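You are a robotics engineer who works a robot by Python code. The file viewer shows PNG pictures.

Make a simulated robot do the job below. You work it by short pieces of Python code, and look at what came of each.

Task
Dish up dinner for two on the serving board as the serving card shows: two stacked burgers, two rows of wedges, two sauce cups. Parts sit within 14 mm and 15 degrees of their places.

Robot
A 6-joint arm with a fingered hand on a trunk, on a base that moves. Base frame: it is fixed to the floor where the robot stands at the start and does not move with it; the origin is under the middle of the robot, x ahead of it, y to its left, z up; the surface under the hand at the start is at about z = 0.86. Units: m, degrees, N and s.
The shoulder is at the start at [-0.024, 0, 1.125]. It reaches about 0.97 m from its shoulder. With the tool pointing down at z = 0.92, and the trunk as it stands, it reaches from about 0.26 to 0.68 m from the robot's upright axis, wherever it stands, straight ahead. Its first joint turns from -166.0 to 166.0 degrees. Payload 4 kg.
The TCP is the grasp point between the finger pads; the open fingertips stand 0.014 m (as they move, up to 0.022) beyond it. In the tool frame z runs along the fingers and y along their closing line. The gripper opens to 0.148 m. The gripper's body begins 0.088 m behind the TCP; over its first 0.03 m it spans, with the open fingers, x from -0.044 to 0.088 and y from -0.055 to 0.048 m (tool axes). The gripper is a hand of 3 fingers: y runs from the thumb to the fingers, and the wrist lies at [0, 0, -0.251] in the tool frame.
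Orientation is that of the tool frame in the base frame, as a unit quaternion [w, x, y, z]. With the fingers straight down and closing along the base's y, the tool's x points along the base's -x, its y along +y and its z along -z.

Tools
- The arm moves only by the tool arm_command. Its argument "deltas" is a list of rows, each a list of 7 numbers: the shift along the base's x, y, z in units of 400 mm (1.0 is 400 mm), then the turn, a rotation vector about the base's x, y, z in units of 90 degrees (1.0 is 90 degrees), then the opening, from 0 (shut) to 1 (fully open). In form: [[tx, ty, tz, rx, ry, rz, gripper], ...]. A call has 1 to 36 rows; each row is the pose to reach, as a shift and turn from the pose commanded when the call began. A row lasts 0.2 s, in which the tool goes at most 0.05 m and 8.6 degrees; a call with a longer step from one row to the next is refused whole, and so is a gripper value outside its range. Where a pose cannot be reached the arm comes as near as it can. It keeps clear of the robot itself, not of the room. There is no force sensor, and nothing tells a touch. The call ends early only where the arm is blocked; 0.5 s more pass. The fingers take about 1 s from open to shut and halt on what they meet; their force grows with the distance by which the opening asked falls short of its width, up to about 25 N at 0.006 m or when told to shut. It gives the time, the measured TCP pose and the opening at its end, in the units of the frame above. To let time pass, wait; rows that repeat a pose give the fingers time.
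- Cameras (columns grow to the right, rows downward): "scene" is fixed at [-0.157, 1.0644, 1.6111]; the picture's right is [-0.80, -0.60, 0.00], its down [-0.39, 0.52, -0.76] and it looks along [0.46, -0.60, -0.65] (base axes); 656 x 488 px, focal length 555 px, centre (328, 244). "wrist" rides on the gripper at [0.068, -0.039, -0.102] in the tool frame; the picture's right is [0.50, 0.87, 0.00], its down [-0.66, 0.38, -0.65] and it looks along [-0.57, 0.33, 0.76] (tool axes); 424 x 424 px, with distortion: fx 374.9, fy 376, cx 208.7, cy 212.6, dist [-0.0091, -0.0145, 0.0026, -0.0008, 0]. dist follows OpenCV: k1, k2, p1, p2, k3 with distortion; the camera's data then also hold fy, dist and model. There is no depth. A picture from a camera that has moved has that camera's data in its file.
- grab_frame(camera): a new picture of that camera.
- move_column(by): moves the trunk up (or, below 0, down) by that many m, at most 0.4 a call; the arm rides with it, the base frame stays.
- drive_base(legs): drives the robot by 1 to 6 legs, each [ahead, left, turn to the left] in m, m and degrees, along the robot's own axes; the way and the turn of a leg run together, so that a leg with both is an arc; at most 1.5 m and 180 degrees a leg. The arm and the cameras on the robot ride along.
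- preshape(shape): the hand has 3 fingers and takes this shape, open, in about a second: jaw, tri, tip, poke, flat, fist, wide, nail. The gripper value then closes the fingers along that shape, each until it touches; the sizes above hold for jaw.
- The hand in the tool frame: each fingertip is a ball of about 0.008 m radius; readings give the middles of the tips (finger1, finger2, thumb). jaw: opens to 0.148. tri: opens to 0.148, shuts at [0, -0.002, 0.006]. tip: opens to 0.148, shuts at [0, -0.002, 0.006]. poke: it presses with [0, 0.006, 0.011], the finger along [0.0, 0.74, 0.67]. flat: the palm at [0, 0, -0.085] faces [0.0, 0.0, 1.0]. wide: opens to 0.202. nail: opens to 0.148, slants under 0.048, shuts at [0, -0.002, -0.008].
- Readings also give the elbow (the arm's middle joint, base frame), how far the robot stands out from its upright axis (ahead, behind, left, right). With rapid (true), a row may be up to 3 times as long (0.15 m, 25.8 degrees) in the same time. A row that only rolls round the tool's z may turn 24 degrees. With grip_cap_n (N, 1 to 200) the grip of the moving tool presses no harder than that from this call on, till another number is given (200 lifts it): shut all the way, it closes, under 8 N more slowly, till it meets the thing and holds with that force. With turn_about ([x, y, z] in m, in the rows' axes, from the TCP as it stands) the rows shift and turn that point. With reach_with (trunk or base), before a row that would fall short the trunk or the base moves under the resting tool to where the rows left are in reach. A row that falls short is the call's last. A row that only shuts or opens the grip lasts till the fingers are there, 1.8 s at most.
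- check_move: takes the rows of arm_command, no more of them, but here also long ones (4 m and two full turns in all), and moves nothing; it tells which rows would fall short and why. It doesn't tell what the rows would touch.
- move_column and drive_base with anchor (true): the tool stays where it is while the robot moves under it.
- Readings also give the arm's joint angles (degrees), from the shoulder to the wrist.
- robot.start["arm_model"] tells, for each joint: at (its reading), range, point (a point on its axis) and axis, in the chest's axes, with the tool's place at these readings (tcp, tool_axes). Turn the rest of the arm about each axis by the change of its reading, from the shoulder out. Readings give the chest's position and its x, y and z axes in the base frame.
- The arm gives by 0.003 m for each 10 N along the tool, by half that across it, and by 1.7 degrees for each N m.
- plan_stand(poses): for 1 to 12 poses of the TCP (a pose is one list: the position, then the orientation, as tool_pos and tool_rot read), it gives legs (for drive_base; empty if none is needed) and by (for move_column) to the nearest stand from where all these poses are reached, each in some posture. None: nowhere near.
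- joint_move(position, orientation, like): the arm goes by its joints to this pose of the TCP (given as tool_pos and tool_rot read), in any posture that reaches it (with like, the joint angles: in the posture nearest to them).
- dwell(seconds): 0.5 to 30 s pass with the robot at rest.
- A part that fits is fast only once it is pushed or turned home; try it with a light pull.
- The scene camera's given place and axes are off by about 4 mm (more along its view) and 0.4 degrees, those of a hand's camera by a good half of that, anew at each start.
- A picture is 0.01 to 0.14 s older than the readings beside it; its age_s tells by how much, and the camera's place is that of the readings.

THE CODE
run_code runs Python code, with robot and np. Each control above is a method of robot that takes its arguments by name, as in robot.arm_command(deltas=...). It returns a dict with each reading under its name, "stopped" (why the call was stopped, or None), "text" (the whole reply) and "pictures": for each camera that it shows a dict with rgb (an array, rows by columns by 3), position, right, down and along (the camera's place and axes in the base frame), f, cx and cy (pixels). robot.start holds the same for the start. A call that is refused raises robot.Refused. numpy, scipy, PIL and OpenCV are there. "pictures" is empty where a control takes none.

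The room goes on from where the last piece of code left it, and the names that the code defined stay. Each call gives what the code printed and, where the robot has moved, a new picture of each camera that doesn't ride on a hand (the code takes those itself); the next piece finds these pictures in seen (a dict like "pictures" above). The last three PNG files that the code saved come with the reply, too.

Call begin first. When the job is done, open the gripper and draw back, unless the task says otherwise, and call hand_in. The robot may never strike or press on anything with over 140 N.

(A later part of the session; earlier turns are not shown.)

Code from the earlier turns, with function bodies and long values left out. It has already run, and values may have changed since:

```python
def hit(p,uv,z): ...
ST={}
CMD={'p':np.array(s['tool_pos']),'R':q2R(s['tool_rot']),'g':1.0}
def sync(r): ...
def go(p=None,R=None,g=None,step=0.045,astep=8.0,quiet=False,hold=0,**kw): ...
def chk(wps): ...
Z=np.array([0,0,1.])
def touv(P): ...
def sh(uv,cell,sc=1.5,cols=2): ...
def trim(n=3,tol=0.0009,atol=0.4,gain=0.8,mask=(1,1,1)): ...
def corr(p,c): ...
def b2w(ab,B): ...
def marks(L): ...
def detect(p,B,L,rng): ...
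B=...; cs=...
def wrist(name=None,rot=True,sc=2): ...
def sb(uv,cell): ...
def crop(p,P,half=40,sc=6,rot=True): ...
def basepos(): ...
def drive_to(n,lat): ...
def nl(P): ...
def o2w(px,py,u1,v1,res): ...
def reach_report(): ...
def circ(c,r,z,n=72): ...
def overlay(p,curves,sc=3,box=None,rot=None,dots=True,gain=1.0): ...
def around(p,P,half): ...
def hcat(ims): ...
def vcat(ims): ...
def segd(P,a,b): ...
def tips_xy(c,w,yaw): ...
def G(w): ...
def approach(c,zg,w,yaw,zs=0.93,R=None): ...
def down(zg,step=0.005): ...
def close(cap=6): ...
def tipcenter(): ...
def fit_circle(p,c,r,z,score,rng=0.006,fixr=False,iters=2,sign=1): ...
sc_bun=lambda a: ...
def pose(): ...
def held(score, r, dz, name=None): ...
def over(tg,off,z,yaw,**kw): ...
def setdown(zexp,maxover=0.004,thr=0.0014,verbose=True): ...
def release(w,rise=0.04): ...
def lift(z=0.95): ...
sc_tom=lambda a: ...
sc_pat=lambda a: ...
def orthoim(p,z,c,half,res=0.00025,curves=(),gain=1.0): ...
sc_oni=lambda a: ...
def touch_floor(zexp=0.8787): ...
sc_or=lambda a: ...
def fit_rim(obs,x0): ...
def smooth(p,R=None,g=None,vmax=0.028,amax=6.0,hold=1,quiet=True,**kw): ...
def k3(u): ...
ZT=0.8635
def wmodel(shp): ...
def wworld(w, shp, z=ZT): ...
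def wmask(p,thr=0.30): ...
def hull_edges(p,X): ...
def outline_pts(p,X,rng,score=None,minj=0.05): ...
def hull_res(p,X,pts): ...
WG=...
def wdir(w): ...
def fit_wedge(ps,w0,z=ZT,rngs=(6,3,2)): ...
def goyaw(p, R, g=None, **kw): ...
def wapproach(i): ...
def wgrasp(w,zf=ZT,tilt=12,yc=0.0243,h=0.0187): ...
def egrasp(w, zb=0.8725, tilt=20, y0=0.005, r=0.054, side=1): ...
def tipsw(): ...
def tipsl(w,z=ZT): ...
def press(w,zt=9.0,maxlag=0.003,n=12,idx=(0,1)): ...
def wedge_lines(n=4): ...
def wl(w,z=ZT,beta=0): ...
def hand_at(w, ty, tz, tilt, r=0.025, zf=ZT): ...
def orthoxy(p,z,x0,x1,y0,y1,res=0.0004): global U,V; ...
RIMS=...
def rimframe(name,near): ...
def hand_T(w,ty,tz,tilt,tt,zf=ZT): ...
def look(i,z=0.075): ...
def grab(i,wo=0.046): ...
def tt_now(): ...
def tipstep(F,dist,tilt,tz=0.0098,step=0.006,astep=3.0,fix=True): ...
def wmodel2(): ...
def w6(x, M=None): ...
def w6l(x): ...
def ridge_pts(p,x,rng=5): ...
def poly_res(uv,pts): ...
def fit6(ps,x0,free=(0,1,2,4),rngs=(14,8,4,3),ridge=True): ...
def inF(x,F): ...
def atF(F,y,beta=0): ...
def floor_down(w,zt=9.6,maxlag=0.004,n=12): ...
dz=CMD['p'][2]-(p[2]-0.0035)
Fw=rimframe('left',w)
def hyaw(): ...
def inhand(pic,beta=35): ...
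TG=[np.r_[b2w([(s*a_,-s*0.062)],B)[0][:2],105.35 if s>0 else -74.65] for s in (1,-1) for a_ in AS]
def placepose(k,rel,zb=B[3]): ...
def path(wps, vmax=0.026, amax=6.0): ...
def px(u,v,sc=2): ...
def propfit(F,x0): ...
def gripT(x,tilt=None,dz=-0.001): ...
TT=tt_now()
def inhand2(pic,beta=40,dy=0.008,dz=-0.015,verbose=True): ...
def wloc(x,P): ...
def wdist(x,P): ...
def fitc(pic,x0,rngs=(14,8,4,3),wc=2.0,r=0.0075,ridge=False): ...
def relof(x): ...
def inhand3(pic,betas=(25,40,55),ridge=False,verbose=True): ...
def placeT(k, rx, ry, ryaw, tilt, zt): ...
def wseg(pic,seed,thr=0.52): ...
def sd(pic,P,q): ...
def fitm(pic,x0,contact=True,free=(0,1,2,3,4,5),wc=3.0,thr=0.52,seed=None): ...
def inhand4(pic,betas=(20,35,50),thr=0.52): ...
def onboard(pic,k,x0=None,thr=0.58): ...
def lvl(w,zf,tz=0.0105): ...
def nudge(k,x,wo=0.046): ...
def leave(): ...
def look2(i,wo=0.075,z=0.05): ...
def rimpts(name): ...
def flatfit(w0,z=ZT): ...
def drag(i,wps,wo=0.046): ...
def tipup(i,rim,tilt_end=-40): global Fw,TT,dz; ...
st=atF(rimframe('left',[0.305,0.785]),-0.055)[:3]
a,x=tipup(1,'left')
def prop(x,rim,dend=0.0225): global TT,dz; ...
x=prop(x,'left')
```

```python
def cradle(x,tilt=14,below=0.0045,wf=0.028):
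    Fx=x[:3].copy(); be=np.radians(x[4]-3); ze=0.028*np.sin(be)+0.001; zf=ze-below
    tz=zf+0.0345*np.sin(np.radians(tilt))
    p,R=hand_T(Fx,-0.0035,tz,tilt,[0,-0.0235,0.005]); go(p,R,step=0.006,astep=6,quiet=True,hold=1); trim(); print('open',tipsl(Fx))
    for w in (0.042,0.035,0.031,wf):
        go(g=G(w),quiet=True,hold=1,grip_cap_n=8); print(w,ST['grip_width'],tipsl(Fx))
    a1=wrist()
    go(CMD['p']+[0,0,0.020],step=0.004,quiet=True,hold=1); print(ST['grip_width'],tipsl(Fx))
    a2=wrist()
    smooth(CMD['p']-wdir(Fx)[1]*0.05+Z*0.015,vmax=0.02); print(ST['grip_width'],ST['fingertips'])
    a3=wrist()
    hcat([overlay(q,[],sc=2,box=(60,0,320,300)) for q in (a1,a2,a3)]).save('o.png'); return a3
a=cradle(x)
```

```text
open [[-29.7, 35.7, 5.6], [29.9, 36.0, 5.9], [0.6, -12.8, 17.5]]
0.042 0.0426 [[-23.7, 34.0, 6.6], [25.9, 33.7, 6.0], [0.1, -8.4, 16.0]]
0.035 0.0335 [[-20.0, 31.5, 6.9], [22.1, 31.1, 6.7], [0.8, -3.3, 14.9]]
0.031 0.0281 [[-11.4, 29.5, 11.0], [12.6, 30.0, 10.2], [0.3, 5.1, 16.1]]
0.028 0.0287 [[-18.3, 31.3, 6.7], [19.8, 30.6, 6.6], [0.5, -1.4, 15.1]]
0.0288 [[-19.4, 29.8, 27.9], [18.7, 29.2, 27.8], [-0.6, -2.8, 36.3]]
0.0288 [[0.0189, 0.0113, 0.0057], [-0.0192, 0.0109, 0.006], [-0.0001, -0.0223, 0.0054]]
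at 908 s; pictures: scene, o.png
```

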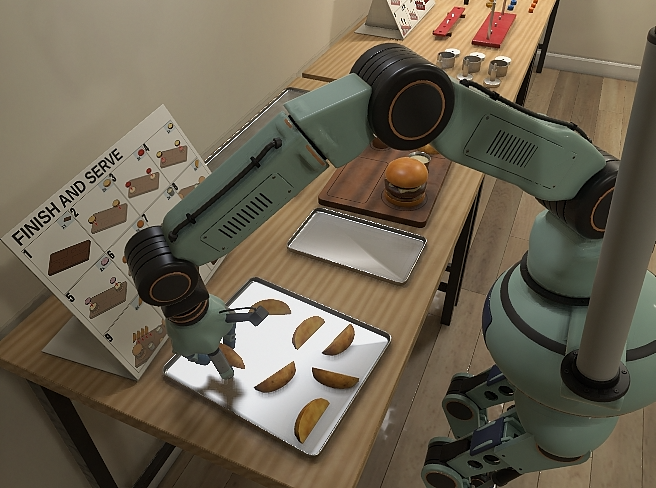

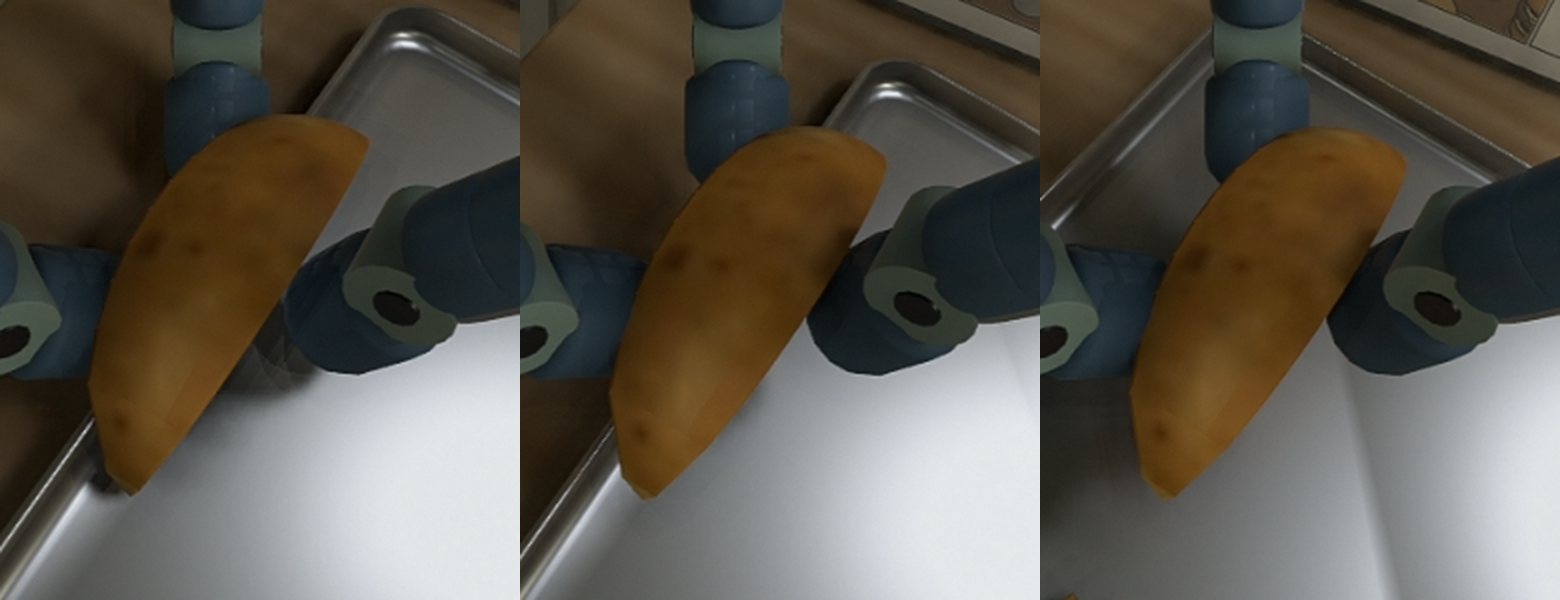

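```python
x,rel=inhand4(a,betas=(35,50),thr=0.5)
im1=overlay(a,w6l(x),sc=2,box=(60,0,320,300))
def carry(k,rel,tilt=14,via=None):
    p,R=placeT(k,rel[0],rel[1],rel[3],tilt,0.038)
    wp=[(CMD['p']*[1,1,0]+Z*0.935,CMD['R']),([0.37,0.50,0.94],R),([0.42,0.30,0.985],R),([0.43,0.16,0.985],R),([0.41,0.03,0.985],R),(p*[1,1,0]+Z*0.985,R),(p,R)]
    c=chk(wp); print(c); assert 'every' in c
    path(wp,vmax=0.022); trim(); print(ST['grip_width'],ST['joint angles'],tipsl(TG[k],B[3]))
    return wrist()
assert abs(rel[3])<12 and abs(rel[0])<0.012
a=carry(1,rel)
x,rel=inhand4(a,betas=(35,50),thr=0.5)
hcat([im1,overlay(a,w6l(x)+w6l(np.r_[TG[1],B[3],0,0])[1:],sc=2)]).save('o.png')
```

```text
inhand [ -2.4 -16.  -10.6] [-3.2 26.3  7. ] 1.44 [10.8  7.5  9.5]
inhand [ -8.6 -10.8  -5.3] [ 0.2 51.7 17.1] 1.56 [19.7 12.3 10.7]
tips [[-17.9, 24.6, 2.3], [20.2, 26.3, 2.3], [2.9, -6.8, 10.7]]
every row is in reach
0.0291 [50.4, 33.7, 0.0, 100.1, -4.4, 30.3, -141.4] [[-17.6, 24.5, 30.0], [20.5, 26.1, 29.6], [3.2, -7.0, 38.2]]
inhand [ -5.3 -16.5 -10.2] [-3.2 25.2  8.9] 1.89 [11.1  7.2  9. ]
inhand [-10.6 -11.   -6.1] [ 0.1 53.2 16.4] 1.86 [19.1 12.4 10. ]
tips [[-8.3, 20.6, -2.1], [29.8, 20.0, -2.4], [10.6, -12.0, 6.2]]
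at 920 s; pictures: scene, o.png
```

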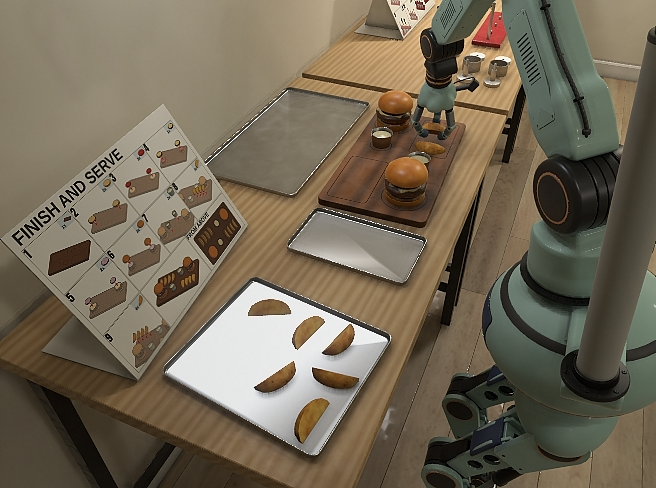

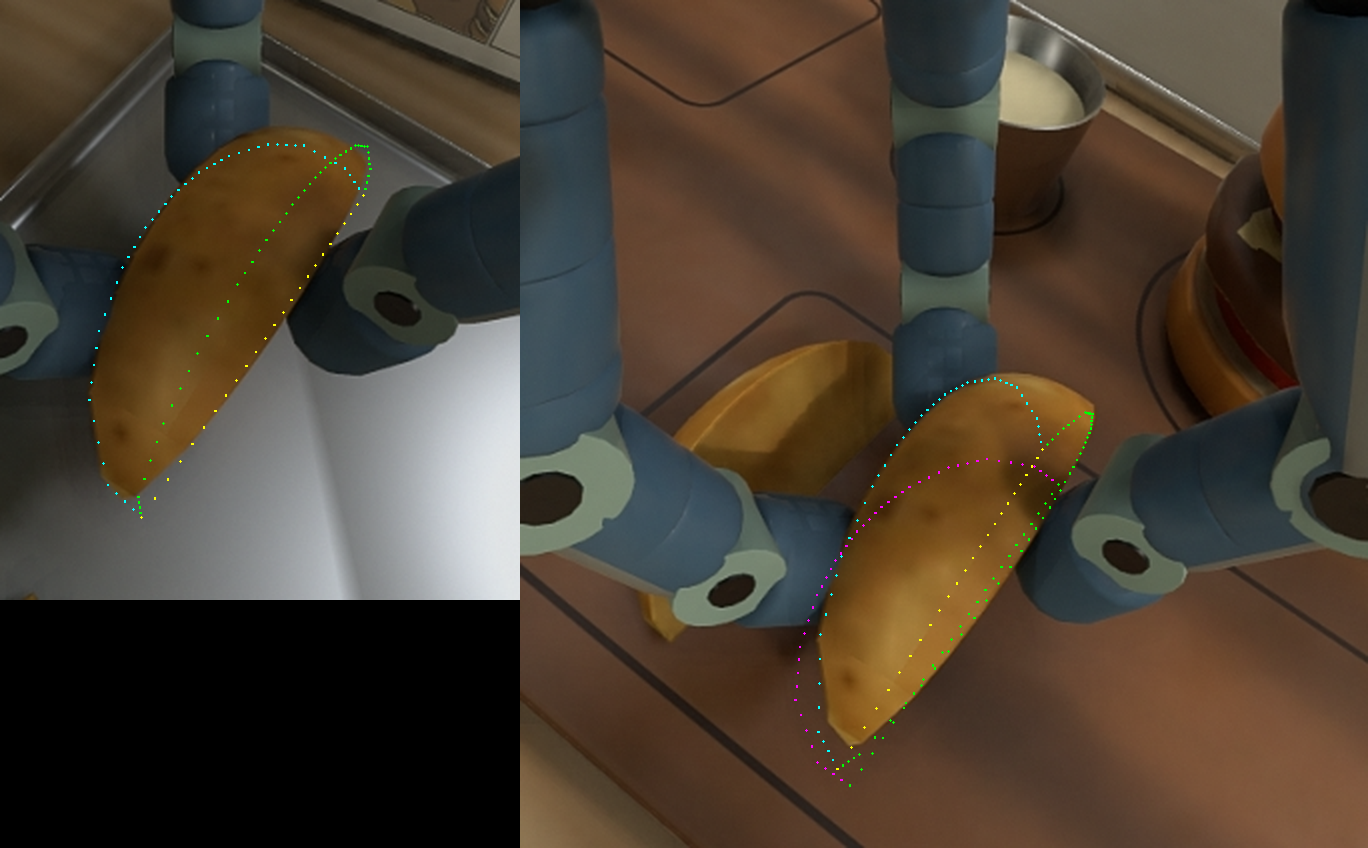

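```python
def lay(k,rx,ry,ryaw,tilt=14):
    p,R=placeT(k,rx,ry,ryaw,tilt,0.026); go(p,R,step=0.005,quiet=True,hold=1); trim()
    zf=np.array(tipsl(TG[k],B[3]))[:2,2].min()/1000
    go(p-Z*(zf-0.0095),step=0.003,quiet=True,hold=1); print(tipsl(TG[k],B[3]))
    ps=[]
    for w in (0.033,0.039,0.046,0.054):
        go(g=G(w),quiet=True,hold=1); print(w,ST['grip_width'],tipsl(TG[k],B[3])); ps.append(wrist())
    tg=w6l(np.r_[TG[k],B[3],0,0])[1:]
    hcat([overlay(q,tg,sc=2,box=(80,0,300,300)) for q in ps]).save('o.png'); return ps[-1]
a=lay(1,-0.002,-0.014,-3)
x,q=onboard(a,1,thr=0.5)
```

```text
[[-19.2, 23.5, 9.0], [18.9, 25.1, 8.6], [1.6, -8.0, 17.2]]
0.033 0.0339 [[-21.3, 23.8, 8.4], [21.3, 27.0, 9.9], [1.7, -10.0, 18.0]]
0.039 0.0405 [[-23.7, 23.6, 10.8], [24.9, 26.5, 10.3], [3.2, -16.3, 20.7]]
0.046 0.0479 [[-30.3, 28.5, 10.0], [27.5, 30.4, 10.4], [1.2, -17.0, 20.9]]
0.054 0.0547 [[-31.8, 28.1, 9.8], [29.9, 32.1, 9.7], [1.1, -21.5, 22.3]]
wedge 1 dx 3.1 dy 0.9 yaw 4.6 err 1.24
at 927 s; pictures: scene, o.png
```

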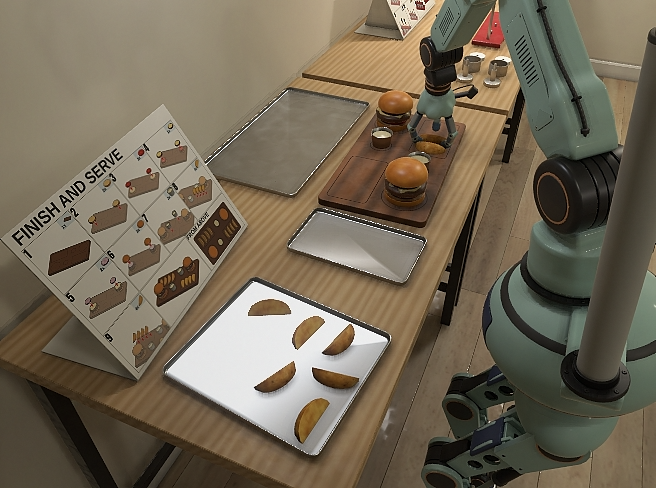

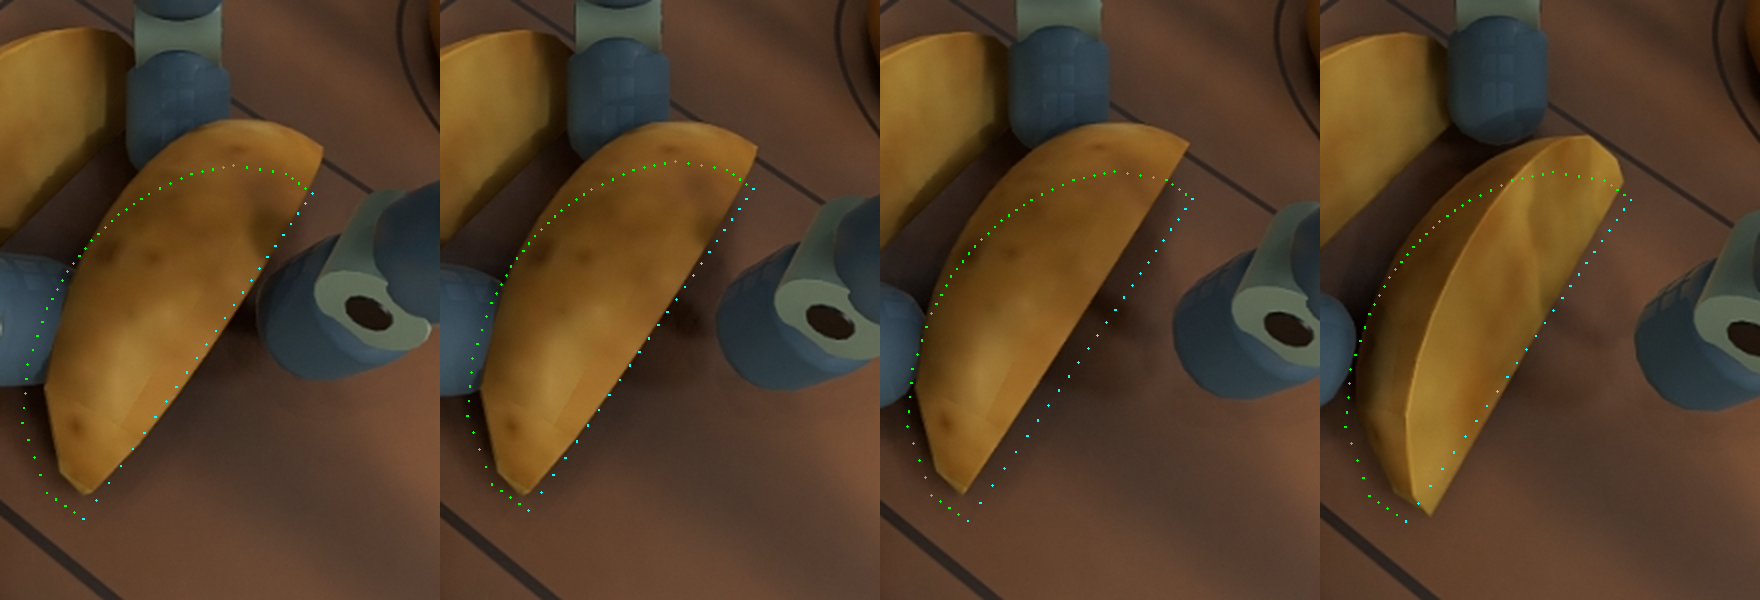

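```python
a,x=nudge(1,x)
im0=overlay(a,w6l(np.r_[TG[1],B[3],0,0]),sc=2); im0.save('p.png')
leave()
a=look2(3); im1=overlay(a,w6l(np.r_[WG[3],ZT,0,0])+[rimpts('left')+rimpts('far')],sc=2)
a=drag(3,[st])
a,x=tipup(3,'left')
hcat([im1,overlay(a,w6l(x)+[rimpts('left')],sc=2)]).save('o.png')
```

```text
0.029 [[-15.2, 31.7, 11.4], [17.5, 30.8, 12.3], [0.3, -0.6, 11.7]]
wedge 1 dx 2.1 dy 1.5 yaw 7.5 err 2.14
wedge 1 dx 1.4 dy 0.5 yaw 2.6 err 0.9
wedge [  0.2433   0.6872 166.9197] -> [  0.2427   0.6886 166.9474] 0.2 58
held 0.0292 [[-17.3, 29.3, 13.8], [15.7, 30.6, 12.1], [-2.1, -1.9, 11.8]]
dragged 0.0296 [[-17.7, 29.7, 11.4], [21.9, 30.2, 11.0], [1.9, -2.9, 11.1]]
now [ 0.3058  0.7219 69.4142] 0.0
from rim 0.06301631223557652 yaw -26.985838695729214
floor 3 0.0014 [[-27.8, 35.6, 9.5], [23.6, 36.4, 9.2], [-1.1, -8.3, 9.0]]
squeezed 0.0232 [[-17.6, 28.2, 10.1], [14.4, 28.3, 10.0], [-0.3, -0.4, 10.2]]
dz -0.0011999999999999702 thumb 0.0622143054002728
step 0.0622143054002728 -8 0.0225 [[-18.8, -35.3, 12.8], [16.7, -35.5, 13.1], [-1.9, -65.0, 9.1]]
step 0.0612143054002728 -16 0.0249 [[-18.3, -33.7, 16.9], [17.2, -34.0, 17.0], [-1.3, -63.3, 8.9]]
step 0.059214305400272796 -24 0.0223 [[-17.5, -34.9, 20.6], [18.0, -35.3, 20.6], [-0.7, -61.4, 9.1]]
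Traceback (most recent call last):
  File "code129", line 6, in <module>
    a,x=tipup(3,'left')
        ~~~~~^^^^^^^^^^
  File "code124", line 22, in tipup
    a=wrist(); x,e,n=fit6([a],np.r_[w,ZT,22,0]+np.r_[ey[:2]*0.006,0,0,0,0],free=(0,1,2),ridge=False); x,e,n=fit6([a],x,rngs=(8,4,3)); print('tipped',inF(x,Fw),e,n)
                     ~~~~^^^^^^^^^^^^^^^^^^^^^^^^^^^^^^^^^^^^^^^^^^^^^^^^^^^^^^^^^^^^^^^^^^^^^^^^^^^
  File "code92", line 32, in fit6
    f=least_squares(res,x[free],loss='soft_l1',f_scale=0.7,x_scale=sc[free]); x[free]=f.x
  File "code92", line 31, in res
    return np.concatenate(o)
           ~~~~~~~~~~~~~~^^^
ValueError: need at least one array to concatenate
at 971 s; pictures: scene, p.png
```

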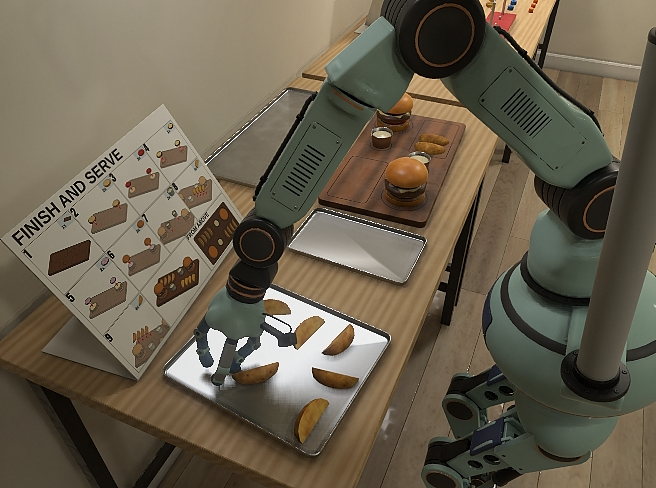

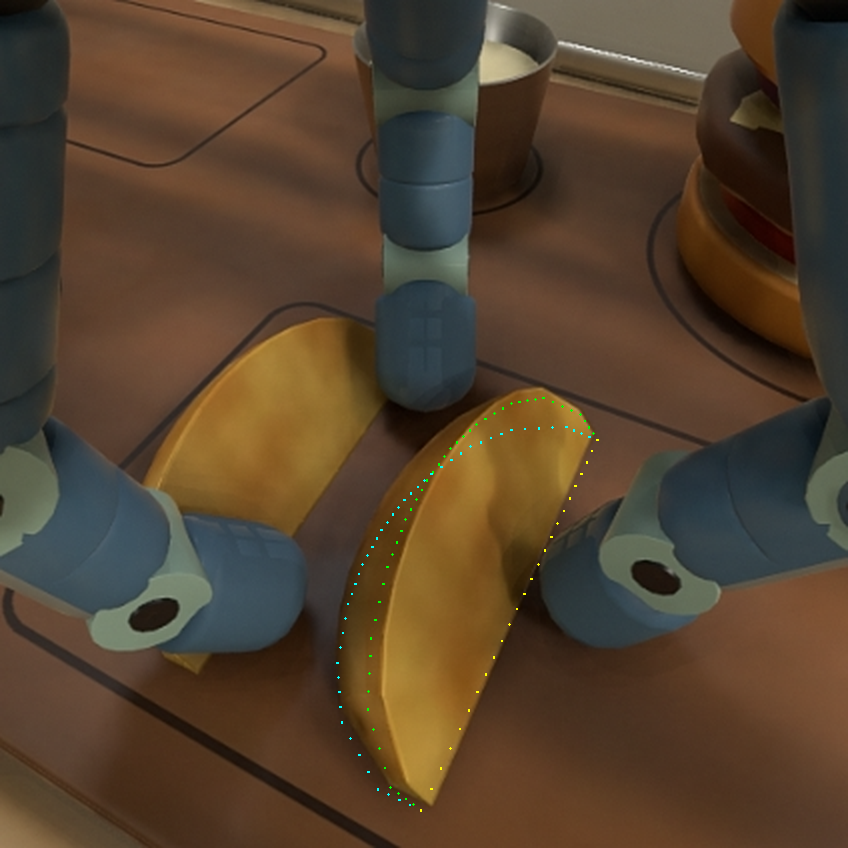

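```python
go(CMD['p']+[0,0,0.05],g=G(0.05),step=0.015,quiet=True)
sc_=corr(robot.grab_frame(camera='scene')['pictures']['scene'],cs)
e1=hit(sc_,(233,378),ZT); e2=hit(sc_,(279,364),ZT); print(e1,e2)
m=(e1+e2)/2; dd=e2-e1; WG[3]=np.r_[m[:2],np.degrees(np.arctan2(dd[1],dd[0]))%360-90]; print(WG[3])
a=look2(3,z=0.06)
overlay(a,w6l(np.r_[WG[3],ZT,0,0])+[rimpts('left')+rimpts('far')],sc=2).save('o.png')
```

```text
[0.2893 0.7311 0.8635] [0.2478 0.6658 0.8635]
[  0.2686   0.6985 147.5699]
wedge [  0.2686   0.6985 147.5699] -> [  0.2744   0.6985 146.0787] 0.36 54
at 976 s; pictures: scene, o.png
```

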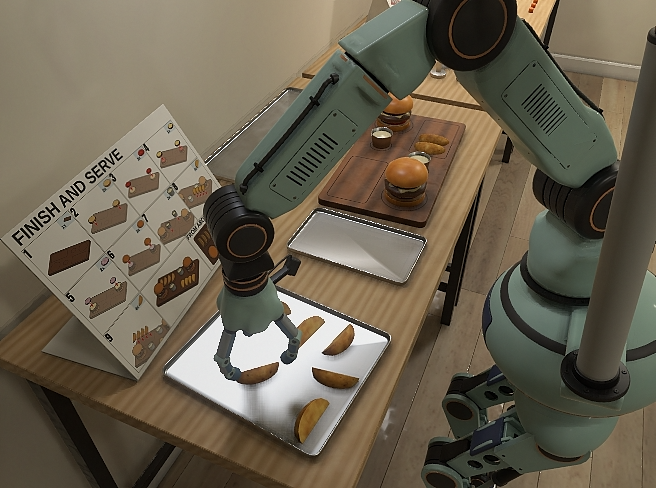

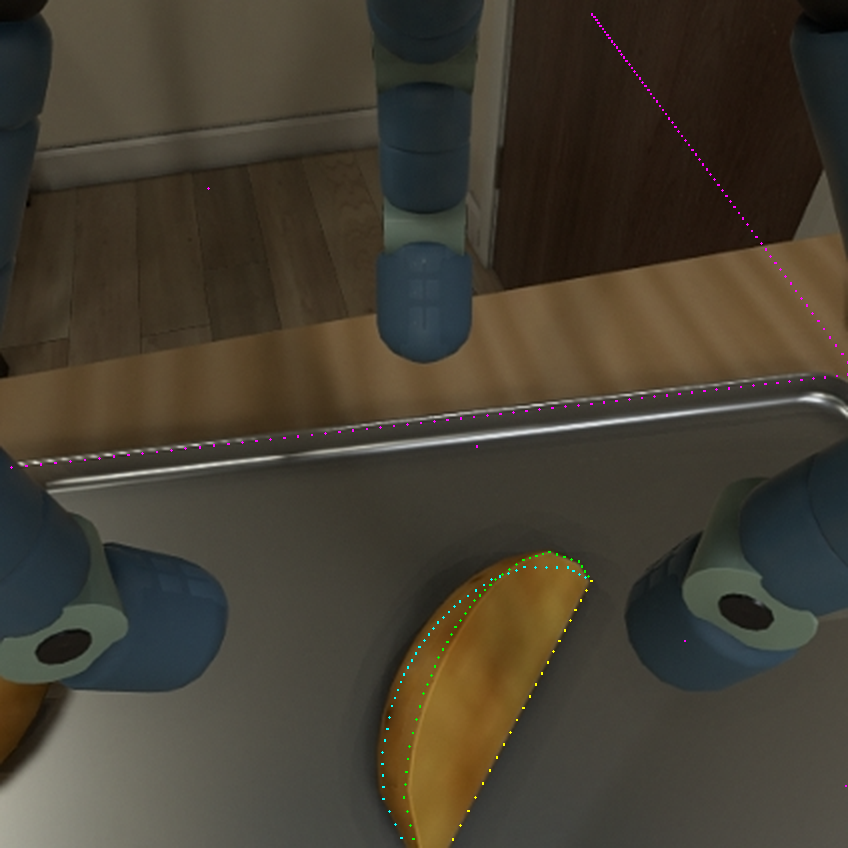

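```python
P_,a_=RIMS['left']; RIMS['left']=(np.array(P_)+wdir([0,0,a_])[1][:2]*0.0012,a_)
def turned(w,d,c=0.014):
    m=w[:2]+wdir(w)[1][:2]*c; return np.r_[m-wdir([0,0,d])[1][:2]*c,d]
def drag(i,wps,wo=0.046):
    w=WG[i]; p,R=lvl(w,ZT,0.0098)
    go(p+Z*0.03,R,g=G(wo),quiet=True); go(p,step=0.008,quiet=True,hold=1); trim(n=2)
    for wd in (0.036,0.031,0.026): go(g=G(wd),quiet=True,hold=1,grip_cap_n=8)
    print('held',ST['grip_width'],tipsl(w))
    for q in wps:
        path([lvl(q,ZT,0.0098)],vmax=0.010,amax=6); print('dragged',ST['grip_width'],tipsl(q))
    go(g=G(0.036),quiet=True,hold=1); go(g=G(0.043),quiet=True,hold=1)
    a=wrist(); overlay(a,[],sc=2).save('d.png')
    w,e,n=fit_wedge([a],wps[-1],rngs=(14,8,3,2)); print('now',w,e,n)
    assert n>30 and e<1.0 and np.linalg.norm(w[:2]-wps[-1][:2])<0.012
    WG[i]=w; return a
t1=turned(WG[3],96.4); st3=atF(rimframe('left',t1),-0.056)[:3]; print(t1,st3)
a=drag(3,[t1,st3])
assert abs(WG[3][2]-96.4)<12
a,x=tipup(3,'left')
overlay(a,w6l(x)+[rimpts('left')],sc=2).save('o.png')
```

```text
[ 0.2644  0.6924 96.4   ] [ 0.2607  0.7251 96.4   ]
held 0.0292 [[-15.6, 31.7, 13.7], [16.4, 32.1, 12.7], [0.1, 1.2, 12.5]]
dragged 0.0283 [[-17.5, 28.7, 12.7], [14.3, 30.5, 13.4], [-1.3, -0.4, 12.5]]
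dragged 0.0282 [[-16.2, 29.3, 12.4], [16.2, 28.3, 14.0], [-0.6, -1.2, 12.5]]
now [  0.2583   0.7227 101.5933] 0.41 60
from rim 0.05812524901328336 yaw 5.1933101181317625
floor 3 0.0014 [[-22.7, 35.2, 9.3], [26.5, 35.8, 8.6], [1.0, -7.6, 9.4]]
squeezed 0.0305 [[-16.3, 30.4, 10.3], [18.2, 30.6, 10.7], [-0.1, -1.2, 10.9]]
dz -0.0011999999999999702 thumb 0.05961909147447781
step 0.05961909147447781 -8 0.0302 [[-15.5, -28.6, 13.8], [19.0, -28.4, 14.3], [1.5, -59.2, 8.6]]
step 0.05861909147447781 -16 0.0301 [[-16.0, -28.7, 16.8], [18.5, -28.5, 17.4], [1.0, -58.3, 7.4]]
step 0.05661909147447781 -24 0.0298 [[-16.2, -29.7, 21.4], [18.4, -30.1, 21.6], [0.9, -57.6, 7.9]]
tipped x 0.3 y -52.1 yaw 6.9 z 0.0 beta 28.2 roll 0.0 0.4 52
at 999 s; pictures: scene, d.png, o.png
```

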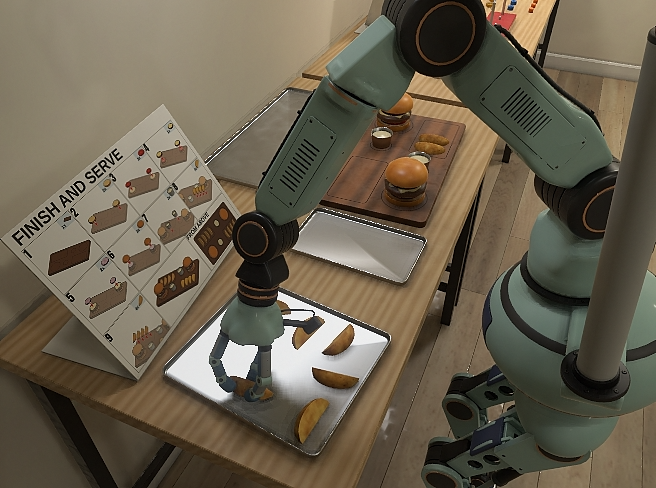

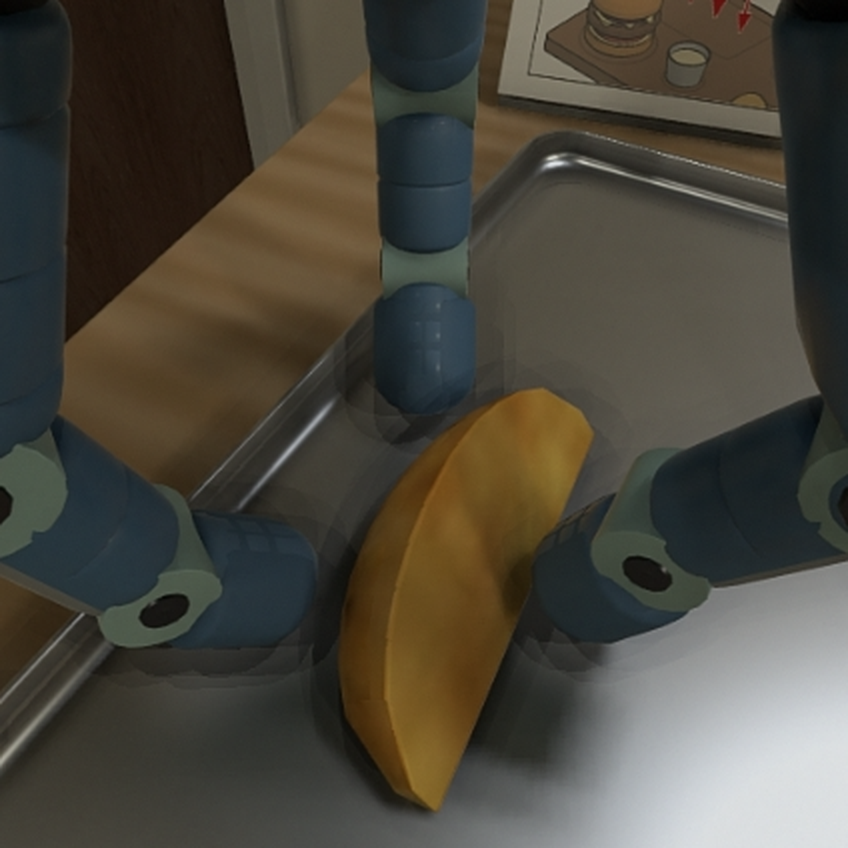

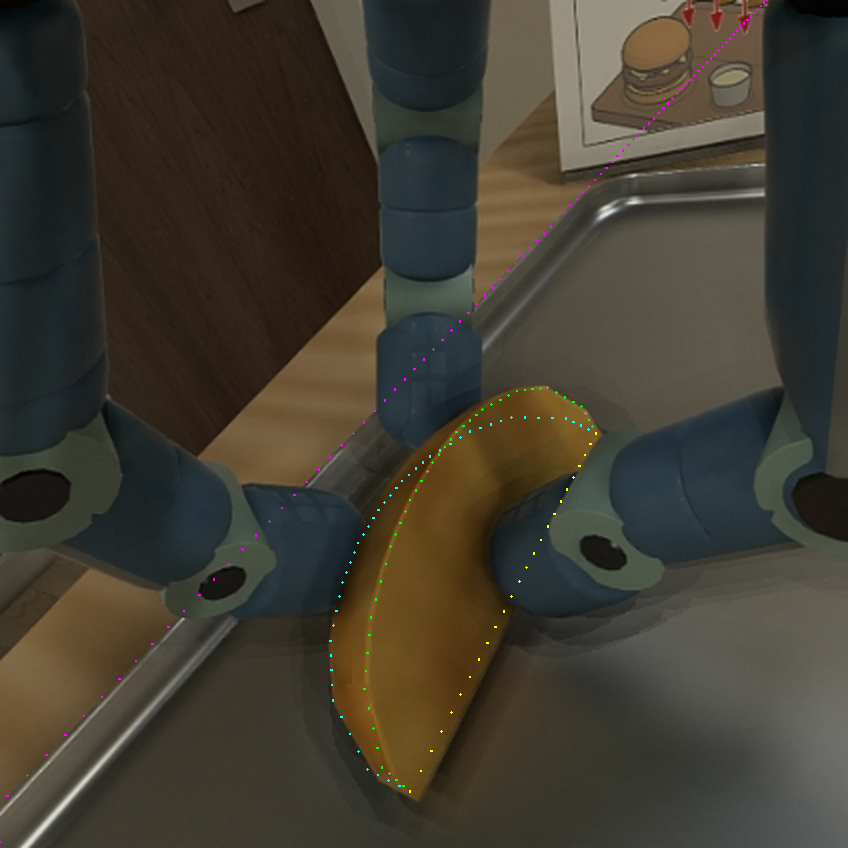

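```python
x=prop(x,'left',dend=0.024)
```

```text
step 0.044 -28 0.0301 [[-18.1, -19.1, 23.1], [16.4, -18.7, 23.0], [-0.1, -46.1, 8.5]]
step 0.035 -34 0.0301 [[-16.6, -7.8, 26.5], [17.4, -8.0, 25.5], [0.6, -32.7, 8.8]]
step 0.029 -37 0.03 [[-16.5, -3.7, 29.1], [17.5, -3.8, 28.2], [0.8, -27.5, 10.0]]
step 0.024 -38 0.0302 [[-16.5, -0.4, 29.1], [17.1, -0.3, 27.4], [0.4, -23.6, 8.7]]
step 0.032 -5 0.052 [[-29.2, 19.2, 20.0], [28.1, 19.3, 20.9], [-0.6, -31.2, 15.8]]
prop x -3.0 y -20.0 yaw 0.7 z 3.1 beta 27.9 roll 0.0 0.6 128
at 1008 s; pictures: scene, o.png
```

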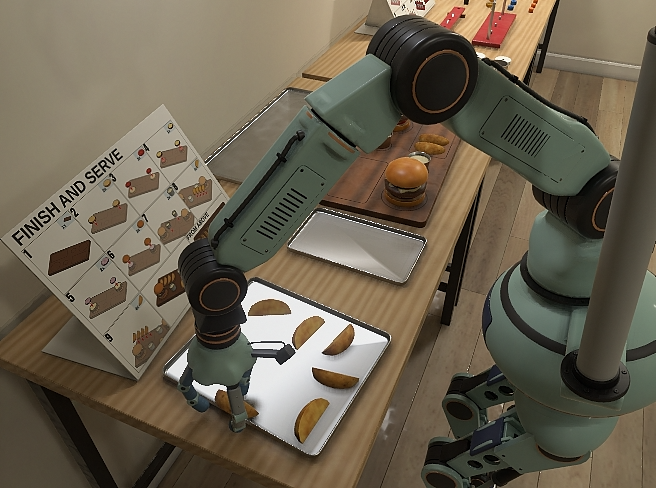

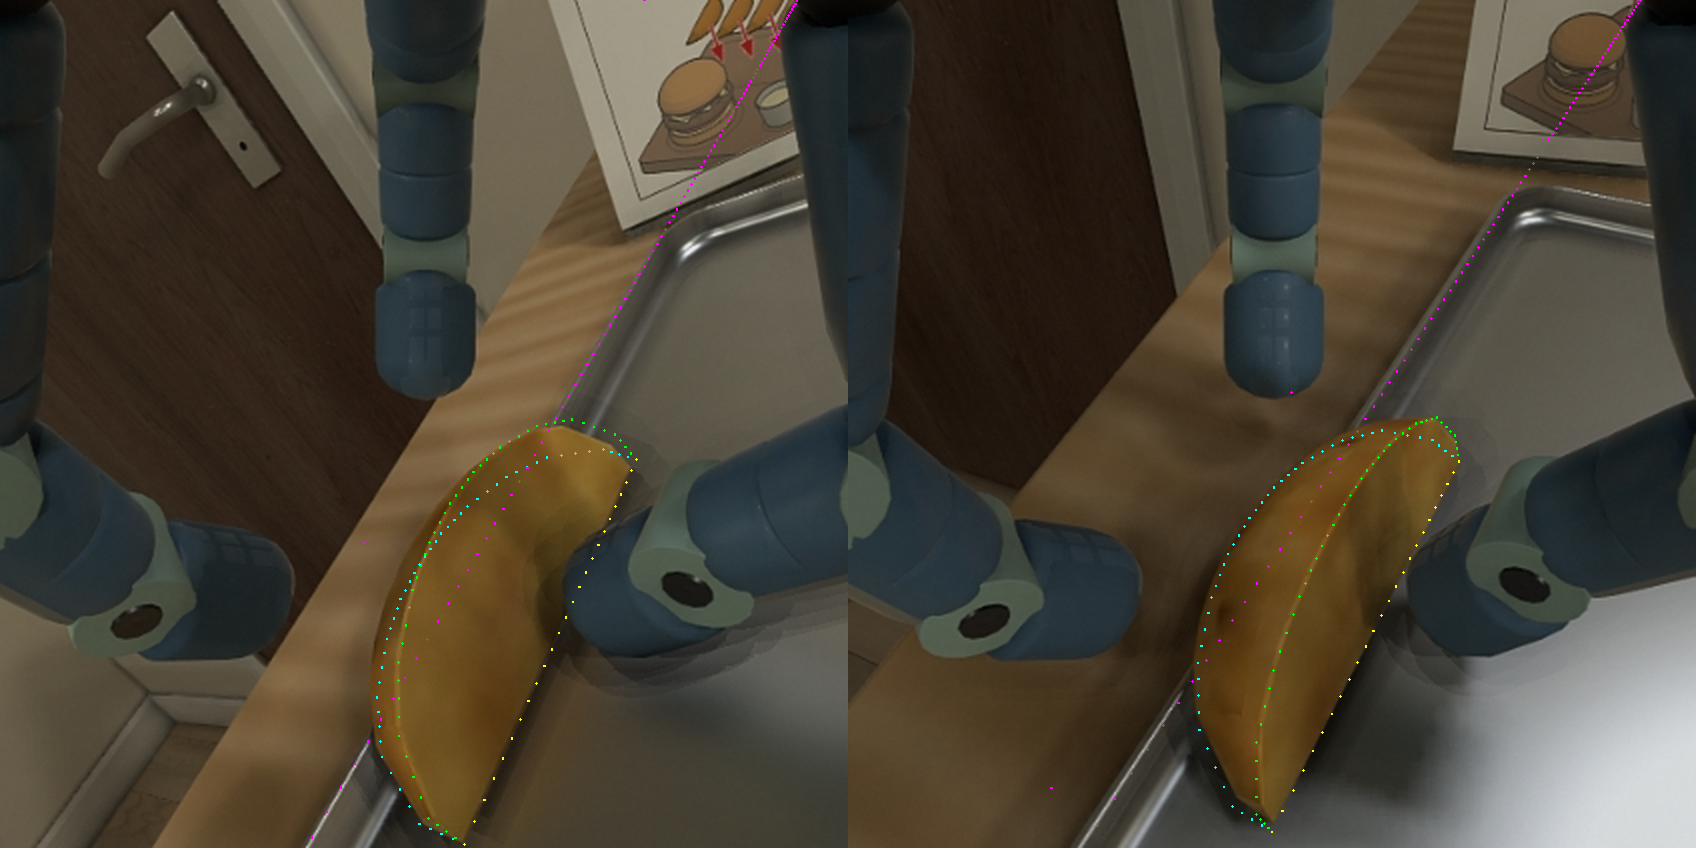

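```python
def cradle2(x,**kw):
    ey=wdir(Fw)[1]; y=(x[:2]-Fw[:2])@ey[:2]; x=x.copy(); x[:2]+=ey[:2]*np.clip(-0.0175-y,0,0.004); return cradle(x,**kw)
a=cradle2(x)
```

```text
open [[-30.0, 34.6, 6.8], [29.4, 34.7, 7.3], [-0.2, -13.4, 18.9]]
0.042 0.0413 [[-21.9, 32.9, 4.7], [25.0, 33.2, 4.7], [1.4, -9.0, 15.9]]
0.035 0.0355 [[-19.1, 32.4, 6.0], [22.6, 31.6, 4.7], [1.0, -6.2, 14.5]]
0.031 0.0307 [[-18.9, 30.9, 6.5], [20.3, 29.2, 5.7], [0.4, -3.1, 13.6]]
0.028 0.0274 [[-17.0, 30.8, 5.4], [20.3, 29.3, 5.8], [2.1, -1.9, 13.5]]
0.0278 [[-18.3, 29.5, 26.6], [19.0, 28.0, 27.0], [0.9, -3.2, 34.7]]
0.0278 [[0.0183, 0.0116, 0.0061], [-0.019, 0.0102, 0.0062], [-0.001, -0.022, 0.0063]]
at 1017 s; pictures: scene, o.png
```

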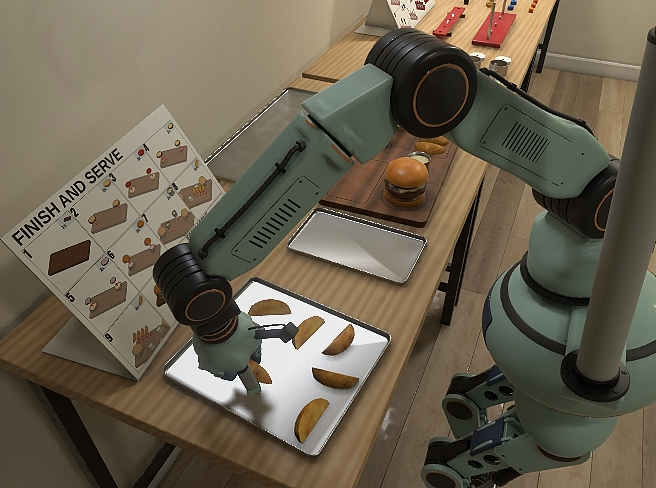

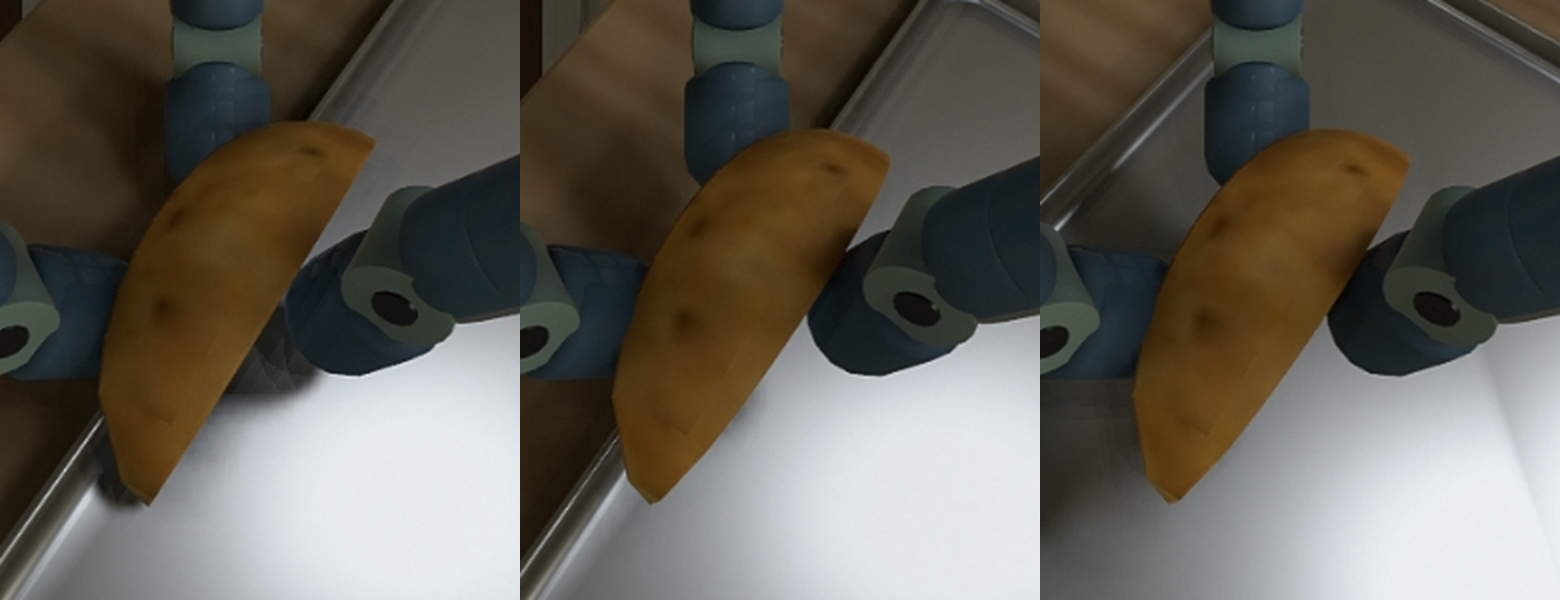

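```python
a=carry(2,[0.0,-0.0135,0,1.0])
overlay(a,w6l(np.r_[TG[2],B[3],0,0])[1:],sc=2).save('p.png')
a=lay(2,0.0,-0.0135,1.0)
x,q=onboard(a,2,thr=0.5)
```

```text
every row is in reach
0.0278 [52.9, 38.2, 0.0, 91.6, -3.7, 34.6, -140.2] [[-17.1, 23.4, 29.4], [20.2, 21.3, 29.7], [1.6, -9.6, 37.2]]
[[-18.4, 23.6, 11.6], [18.9, 21.5, 12.0], [0.2, -9.5, 19.4]]
0.033 0.0318 [[-20.4, 24.4, 11.7], [20.9, 23.8, 11.7], [-1.1, -10.2, 20.1]]
0.039 0.038 [[-23.8, 25.7, 11.2], [24.5, 25.9, 11.0], [-0.8, -14.1, 21.0]]
0.046 0.0451 [[-27.1, 27.8, 10.8], [27.3, 28.1, 10.7], [-1.4, -17.9, 22.1]]
0.054 0.054 [[-31.5, 28.6, 10.5], [29.3, 28.1, 9.8], [-1.3, -21.8, 22.9]]
wedge 2 dx -0.4 dy -0.6 yaw 1.4 err 0.91
at 1034 s; pictures: scene, p.png, o.png
```

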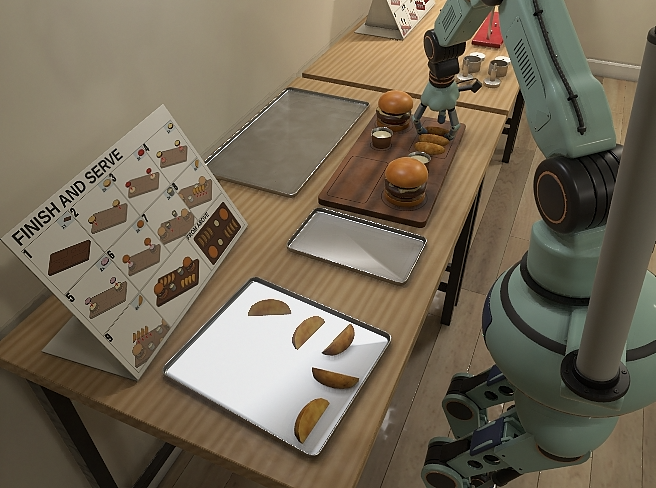

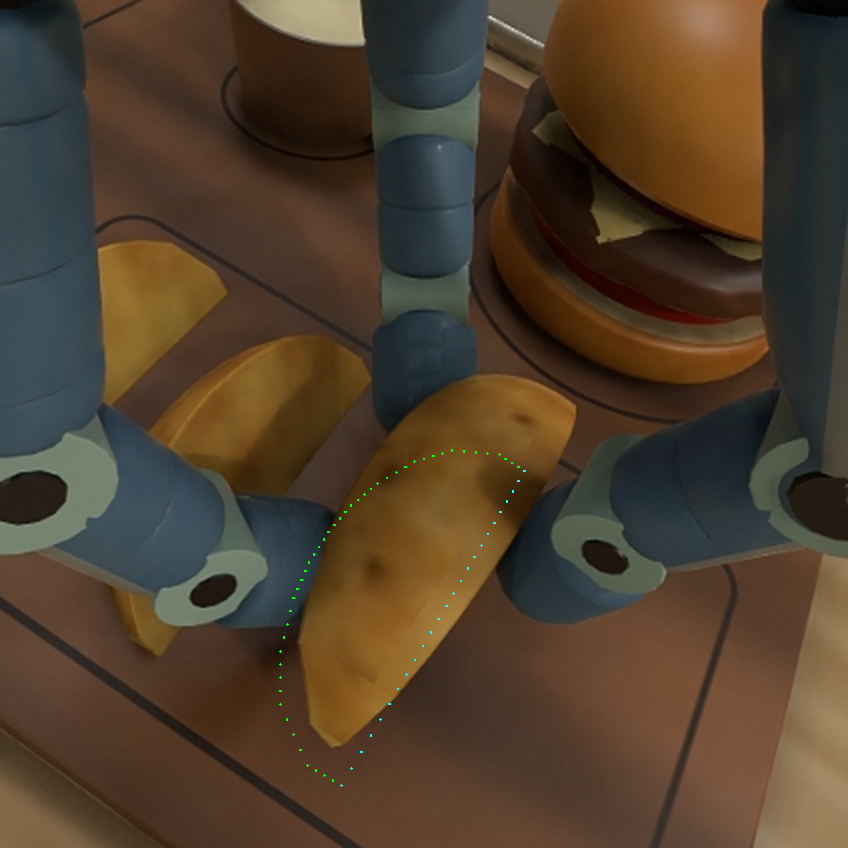

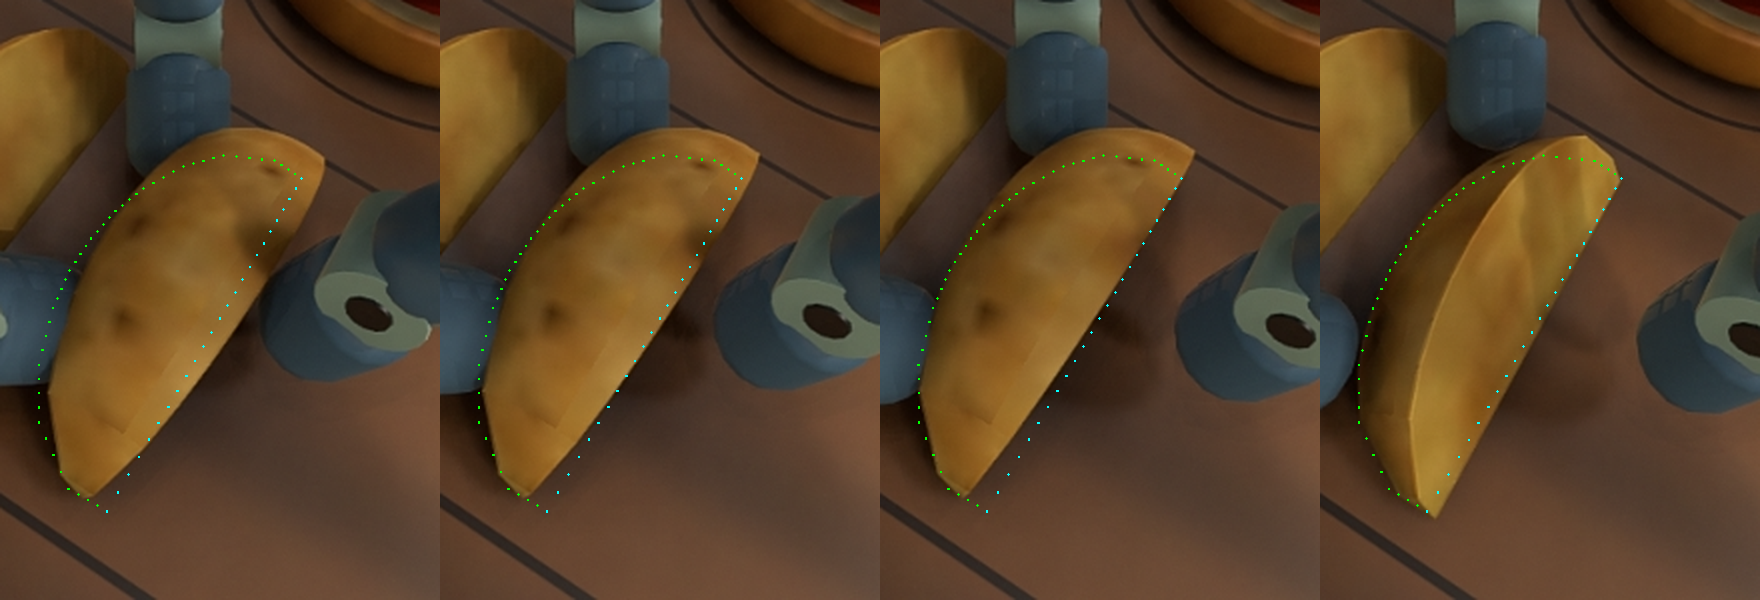

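```python
leave()
a=look2(5); overlay(a,w6l(np.r_[WG[5],ZT,0,0])+[rimpts('left')+rimpts('near')],sc=2).save('p.png')
t0=np.array([0.232,0.712,WG[5][2]]); t1=turned(t0,96.4); st3=atF(rimframe('left',t1),-0.056)[:3]; print(t1,st3)
a=drag(5,[t0,t1,st3])
assert abs(WG[5][2]-96.4)<12
a,x=tipup(5,'left')
overlay(a,w6l(x)+[rimpts('left')],sc=2).save('o.png')
```

```text
wedge [0.1317 0.7151 6.4683] -> [0.1315 0.715  6.4046] 0.3 39
[ 0.2475  0.6996 96.4   ] [ 0.2448  0.7233 96.4   ]
held 0.0302 [[-16.2, 29.5, 10.2], [17.5, 29.7, 11.9], [0.0, -1.2, 11.1]]
dragged 0.031 [[-15.0, 28.1, 11.0], [18.6, 27.8, 12.3], [1.5, -3.6, 10.7]]
dragged 0.03 [[-17.3, 29.4, 10.9], [16.9, 28.4, 12.4], [-0.4, -1.6, 11.1]]
dragged 0.0303 [[-16.4, 27.3, 11.6], [16.3, 27.5, 12.4], [0.0, -2.9, 10.9]]
now [  0.2432   0.7215 103.3226] 0.57 58
from rim 0.05764760024723458 yaw 6.9225943054681665
floor 2 0.0006 [[-26.3, 34.4, 9.0], [23.2, 35.6, 9.9], [-1.7, -9.0, 9.7]]
squeezed 0.0284 [[-14.2, 29.9, 12.9], [12.4, 30.2, 13.0], [-1.3, -1.2, 10.9]]
dz -0.0001999999999999693 thumb 0.059136665081297675
step 0.059136665081297675 -8 0.0292 [[-18.5, -29.5, 15.3], [14.0, -28.5, 15.4], [-1.5, -58.9, 10.9]]
step 0.058136665081297674 -16 0.029 [[-18.9, -28.2, 18.7], [14.4, -28.6, 18.4], [-2.0, -56.7, 11.2]]
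step 0.05613666508129767 -24 0.0291 [[-19.1, -27.9, 21.8], [14.4, -29.1, 21.3], [-2.0, -55.8, 10.3]]
tipped x -1.6 y -50.0 yaw 8.9 z 0.0 beta 20.1 roll 0.0 0.63 43
at 1069 s; pictures: scene, p.png, d.png, o.png
```

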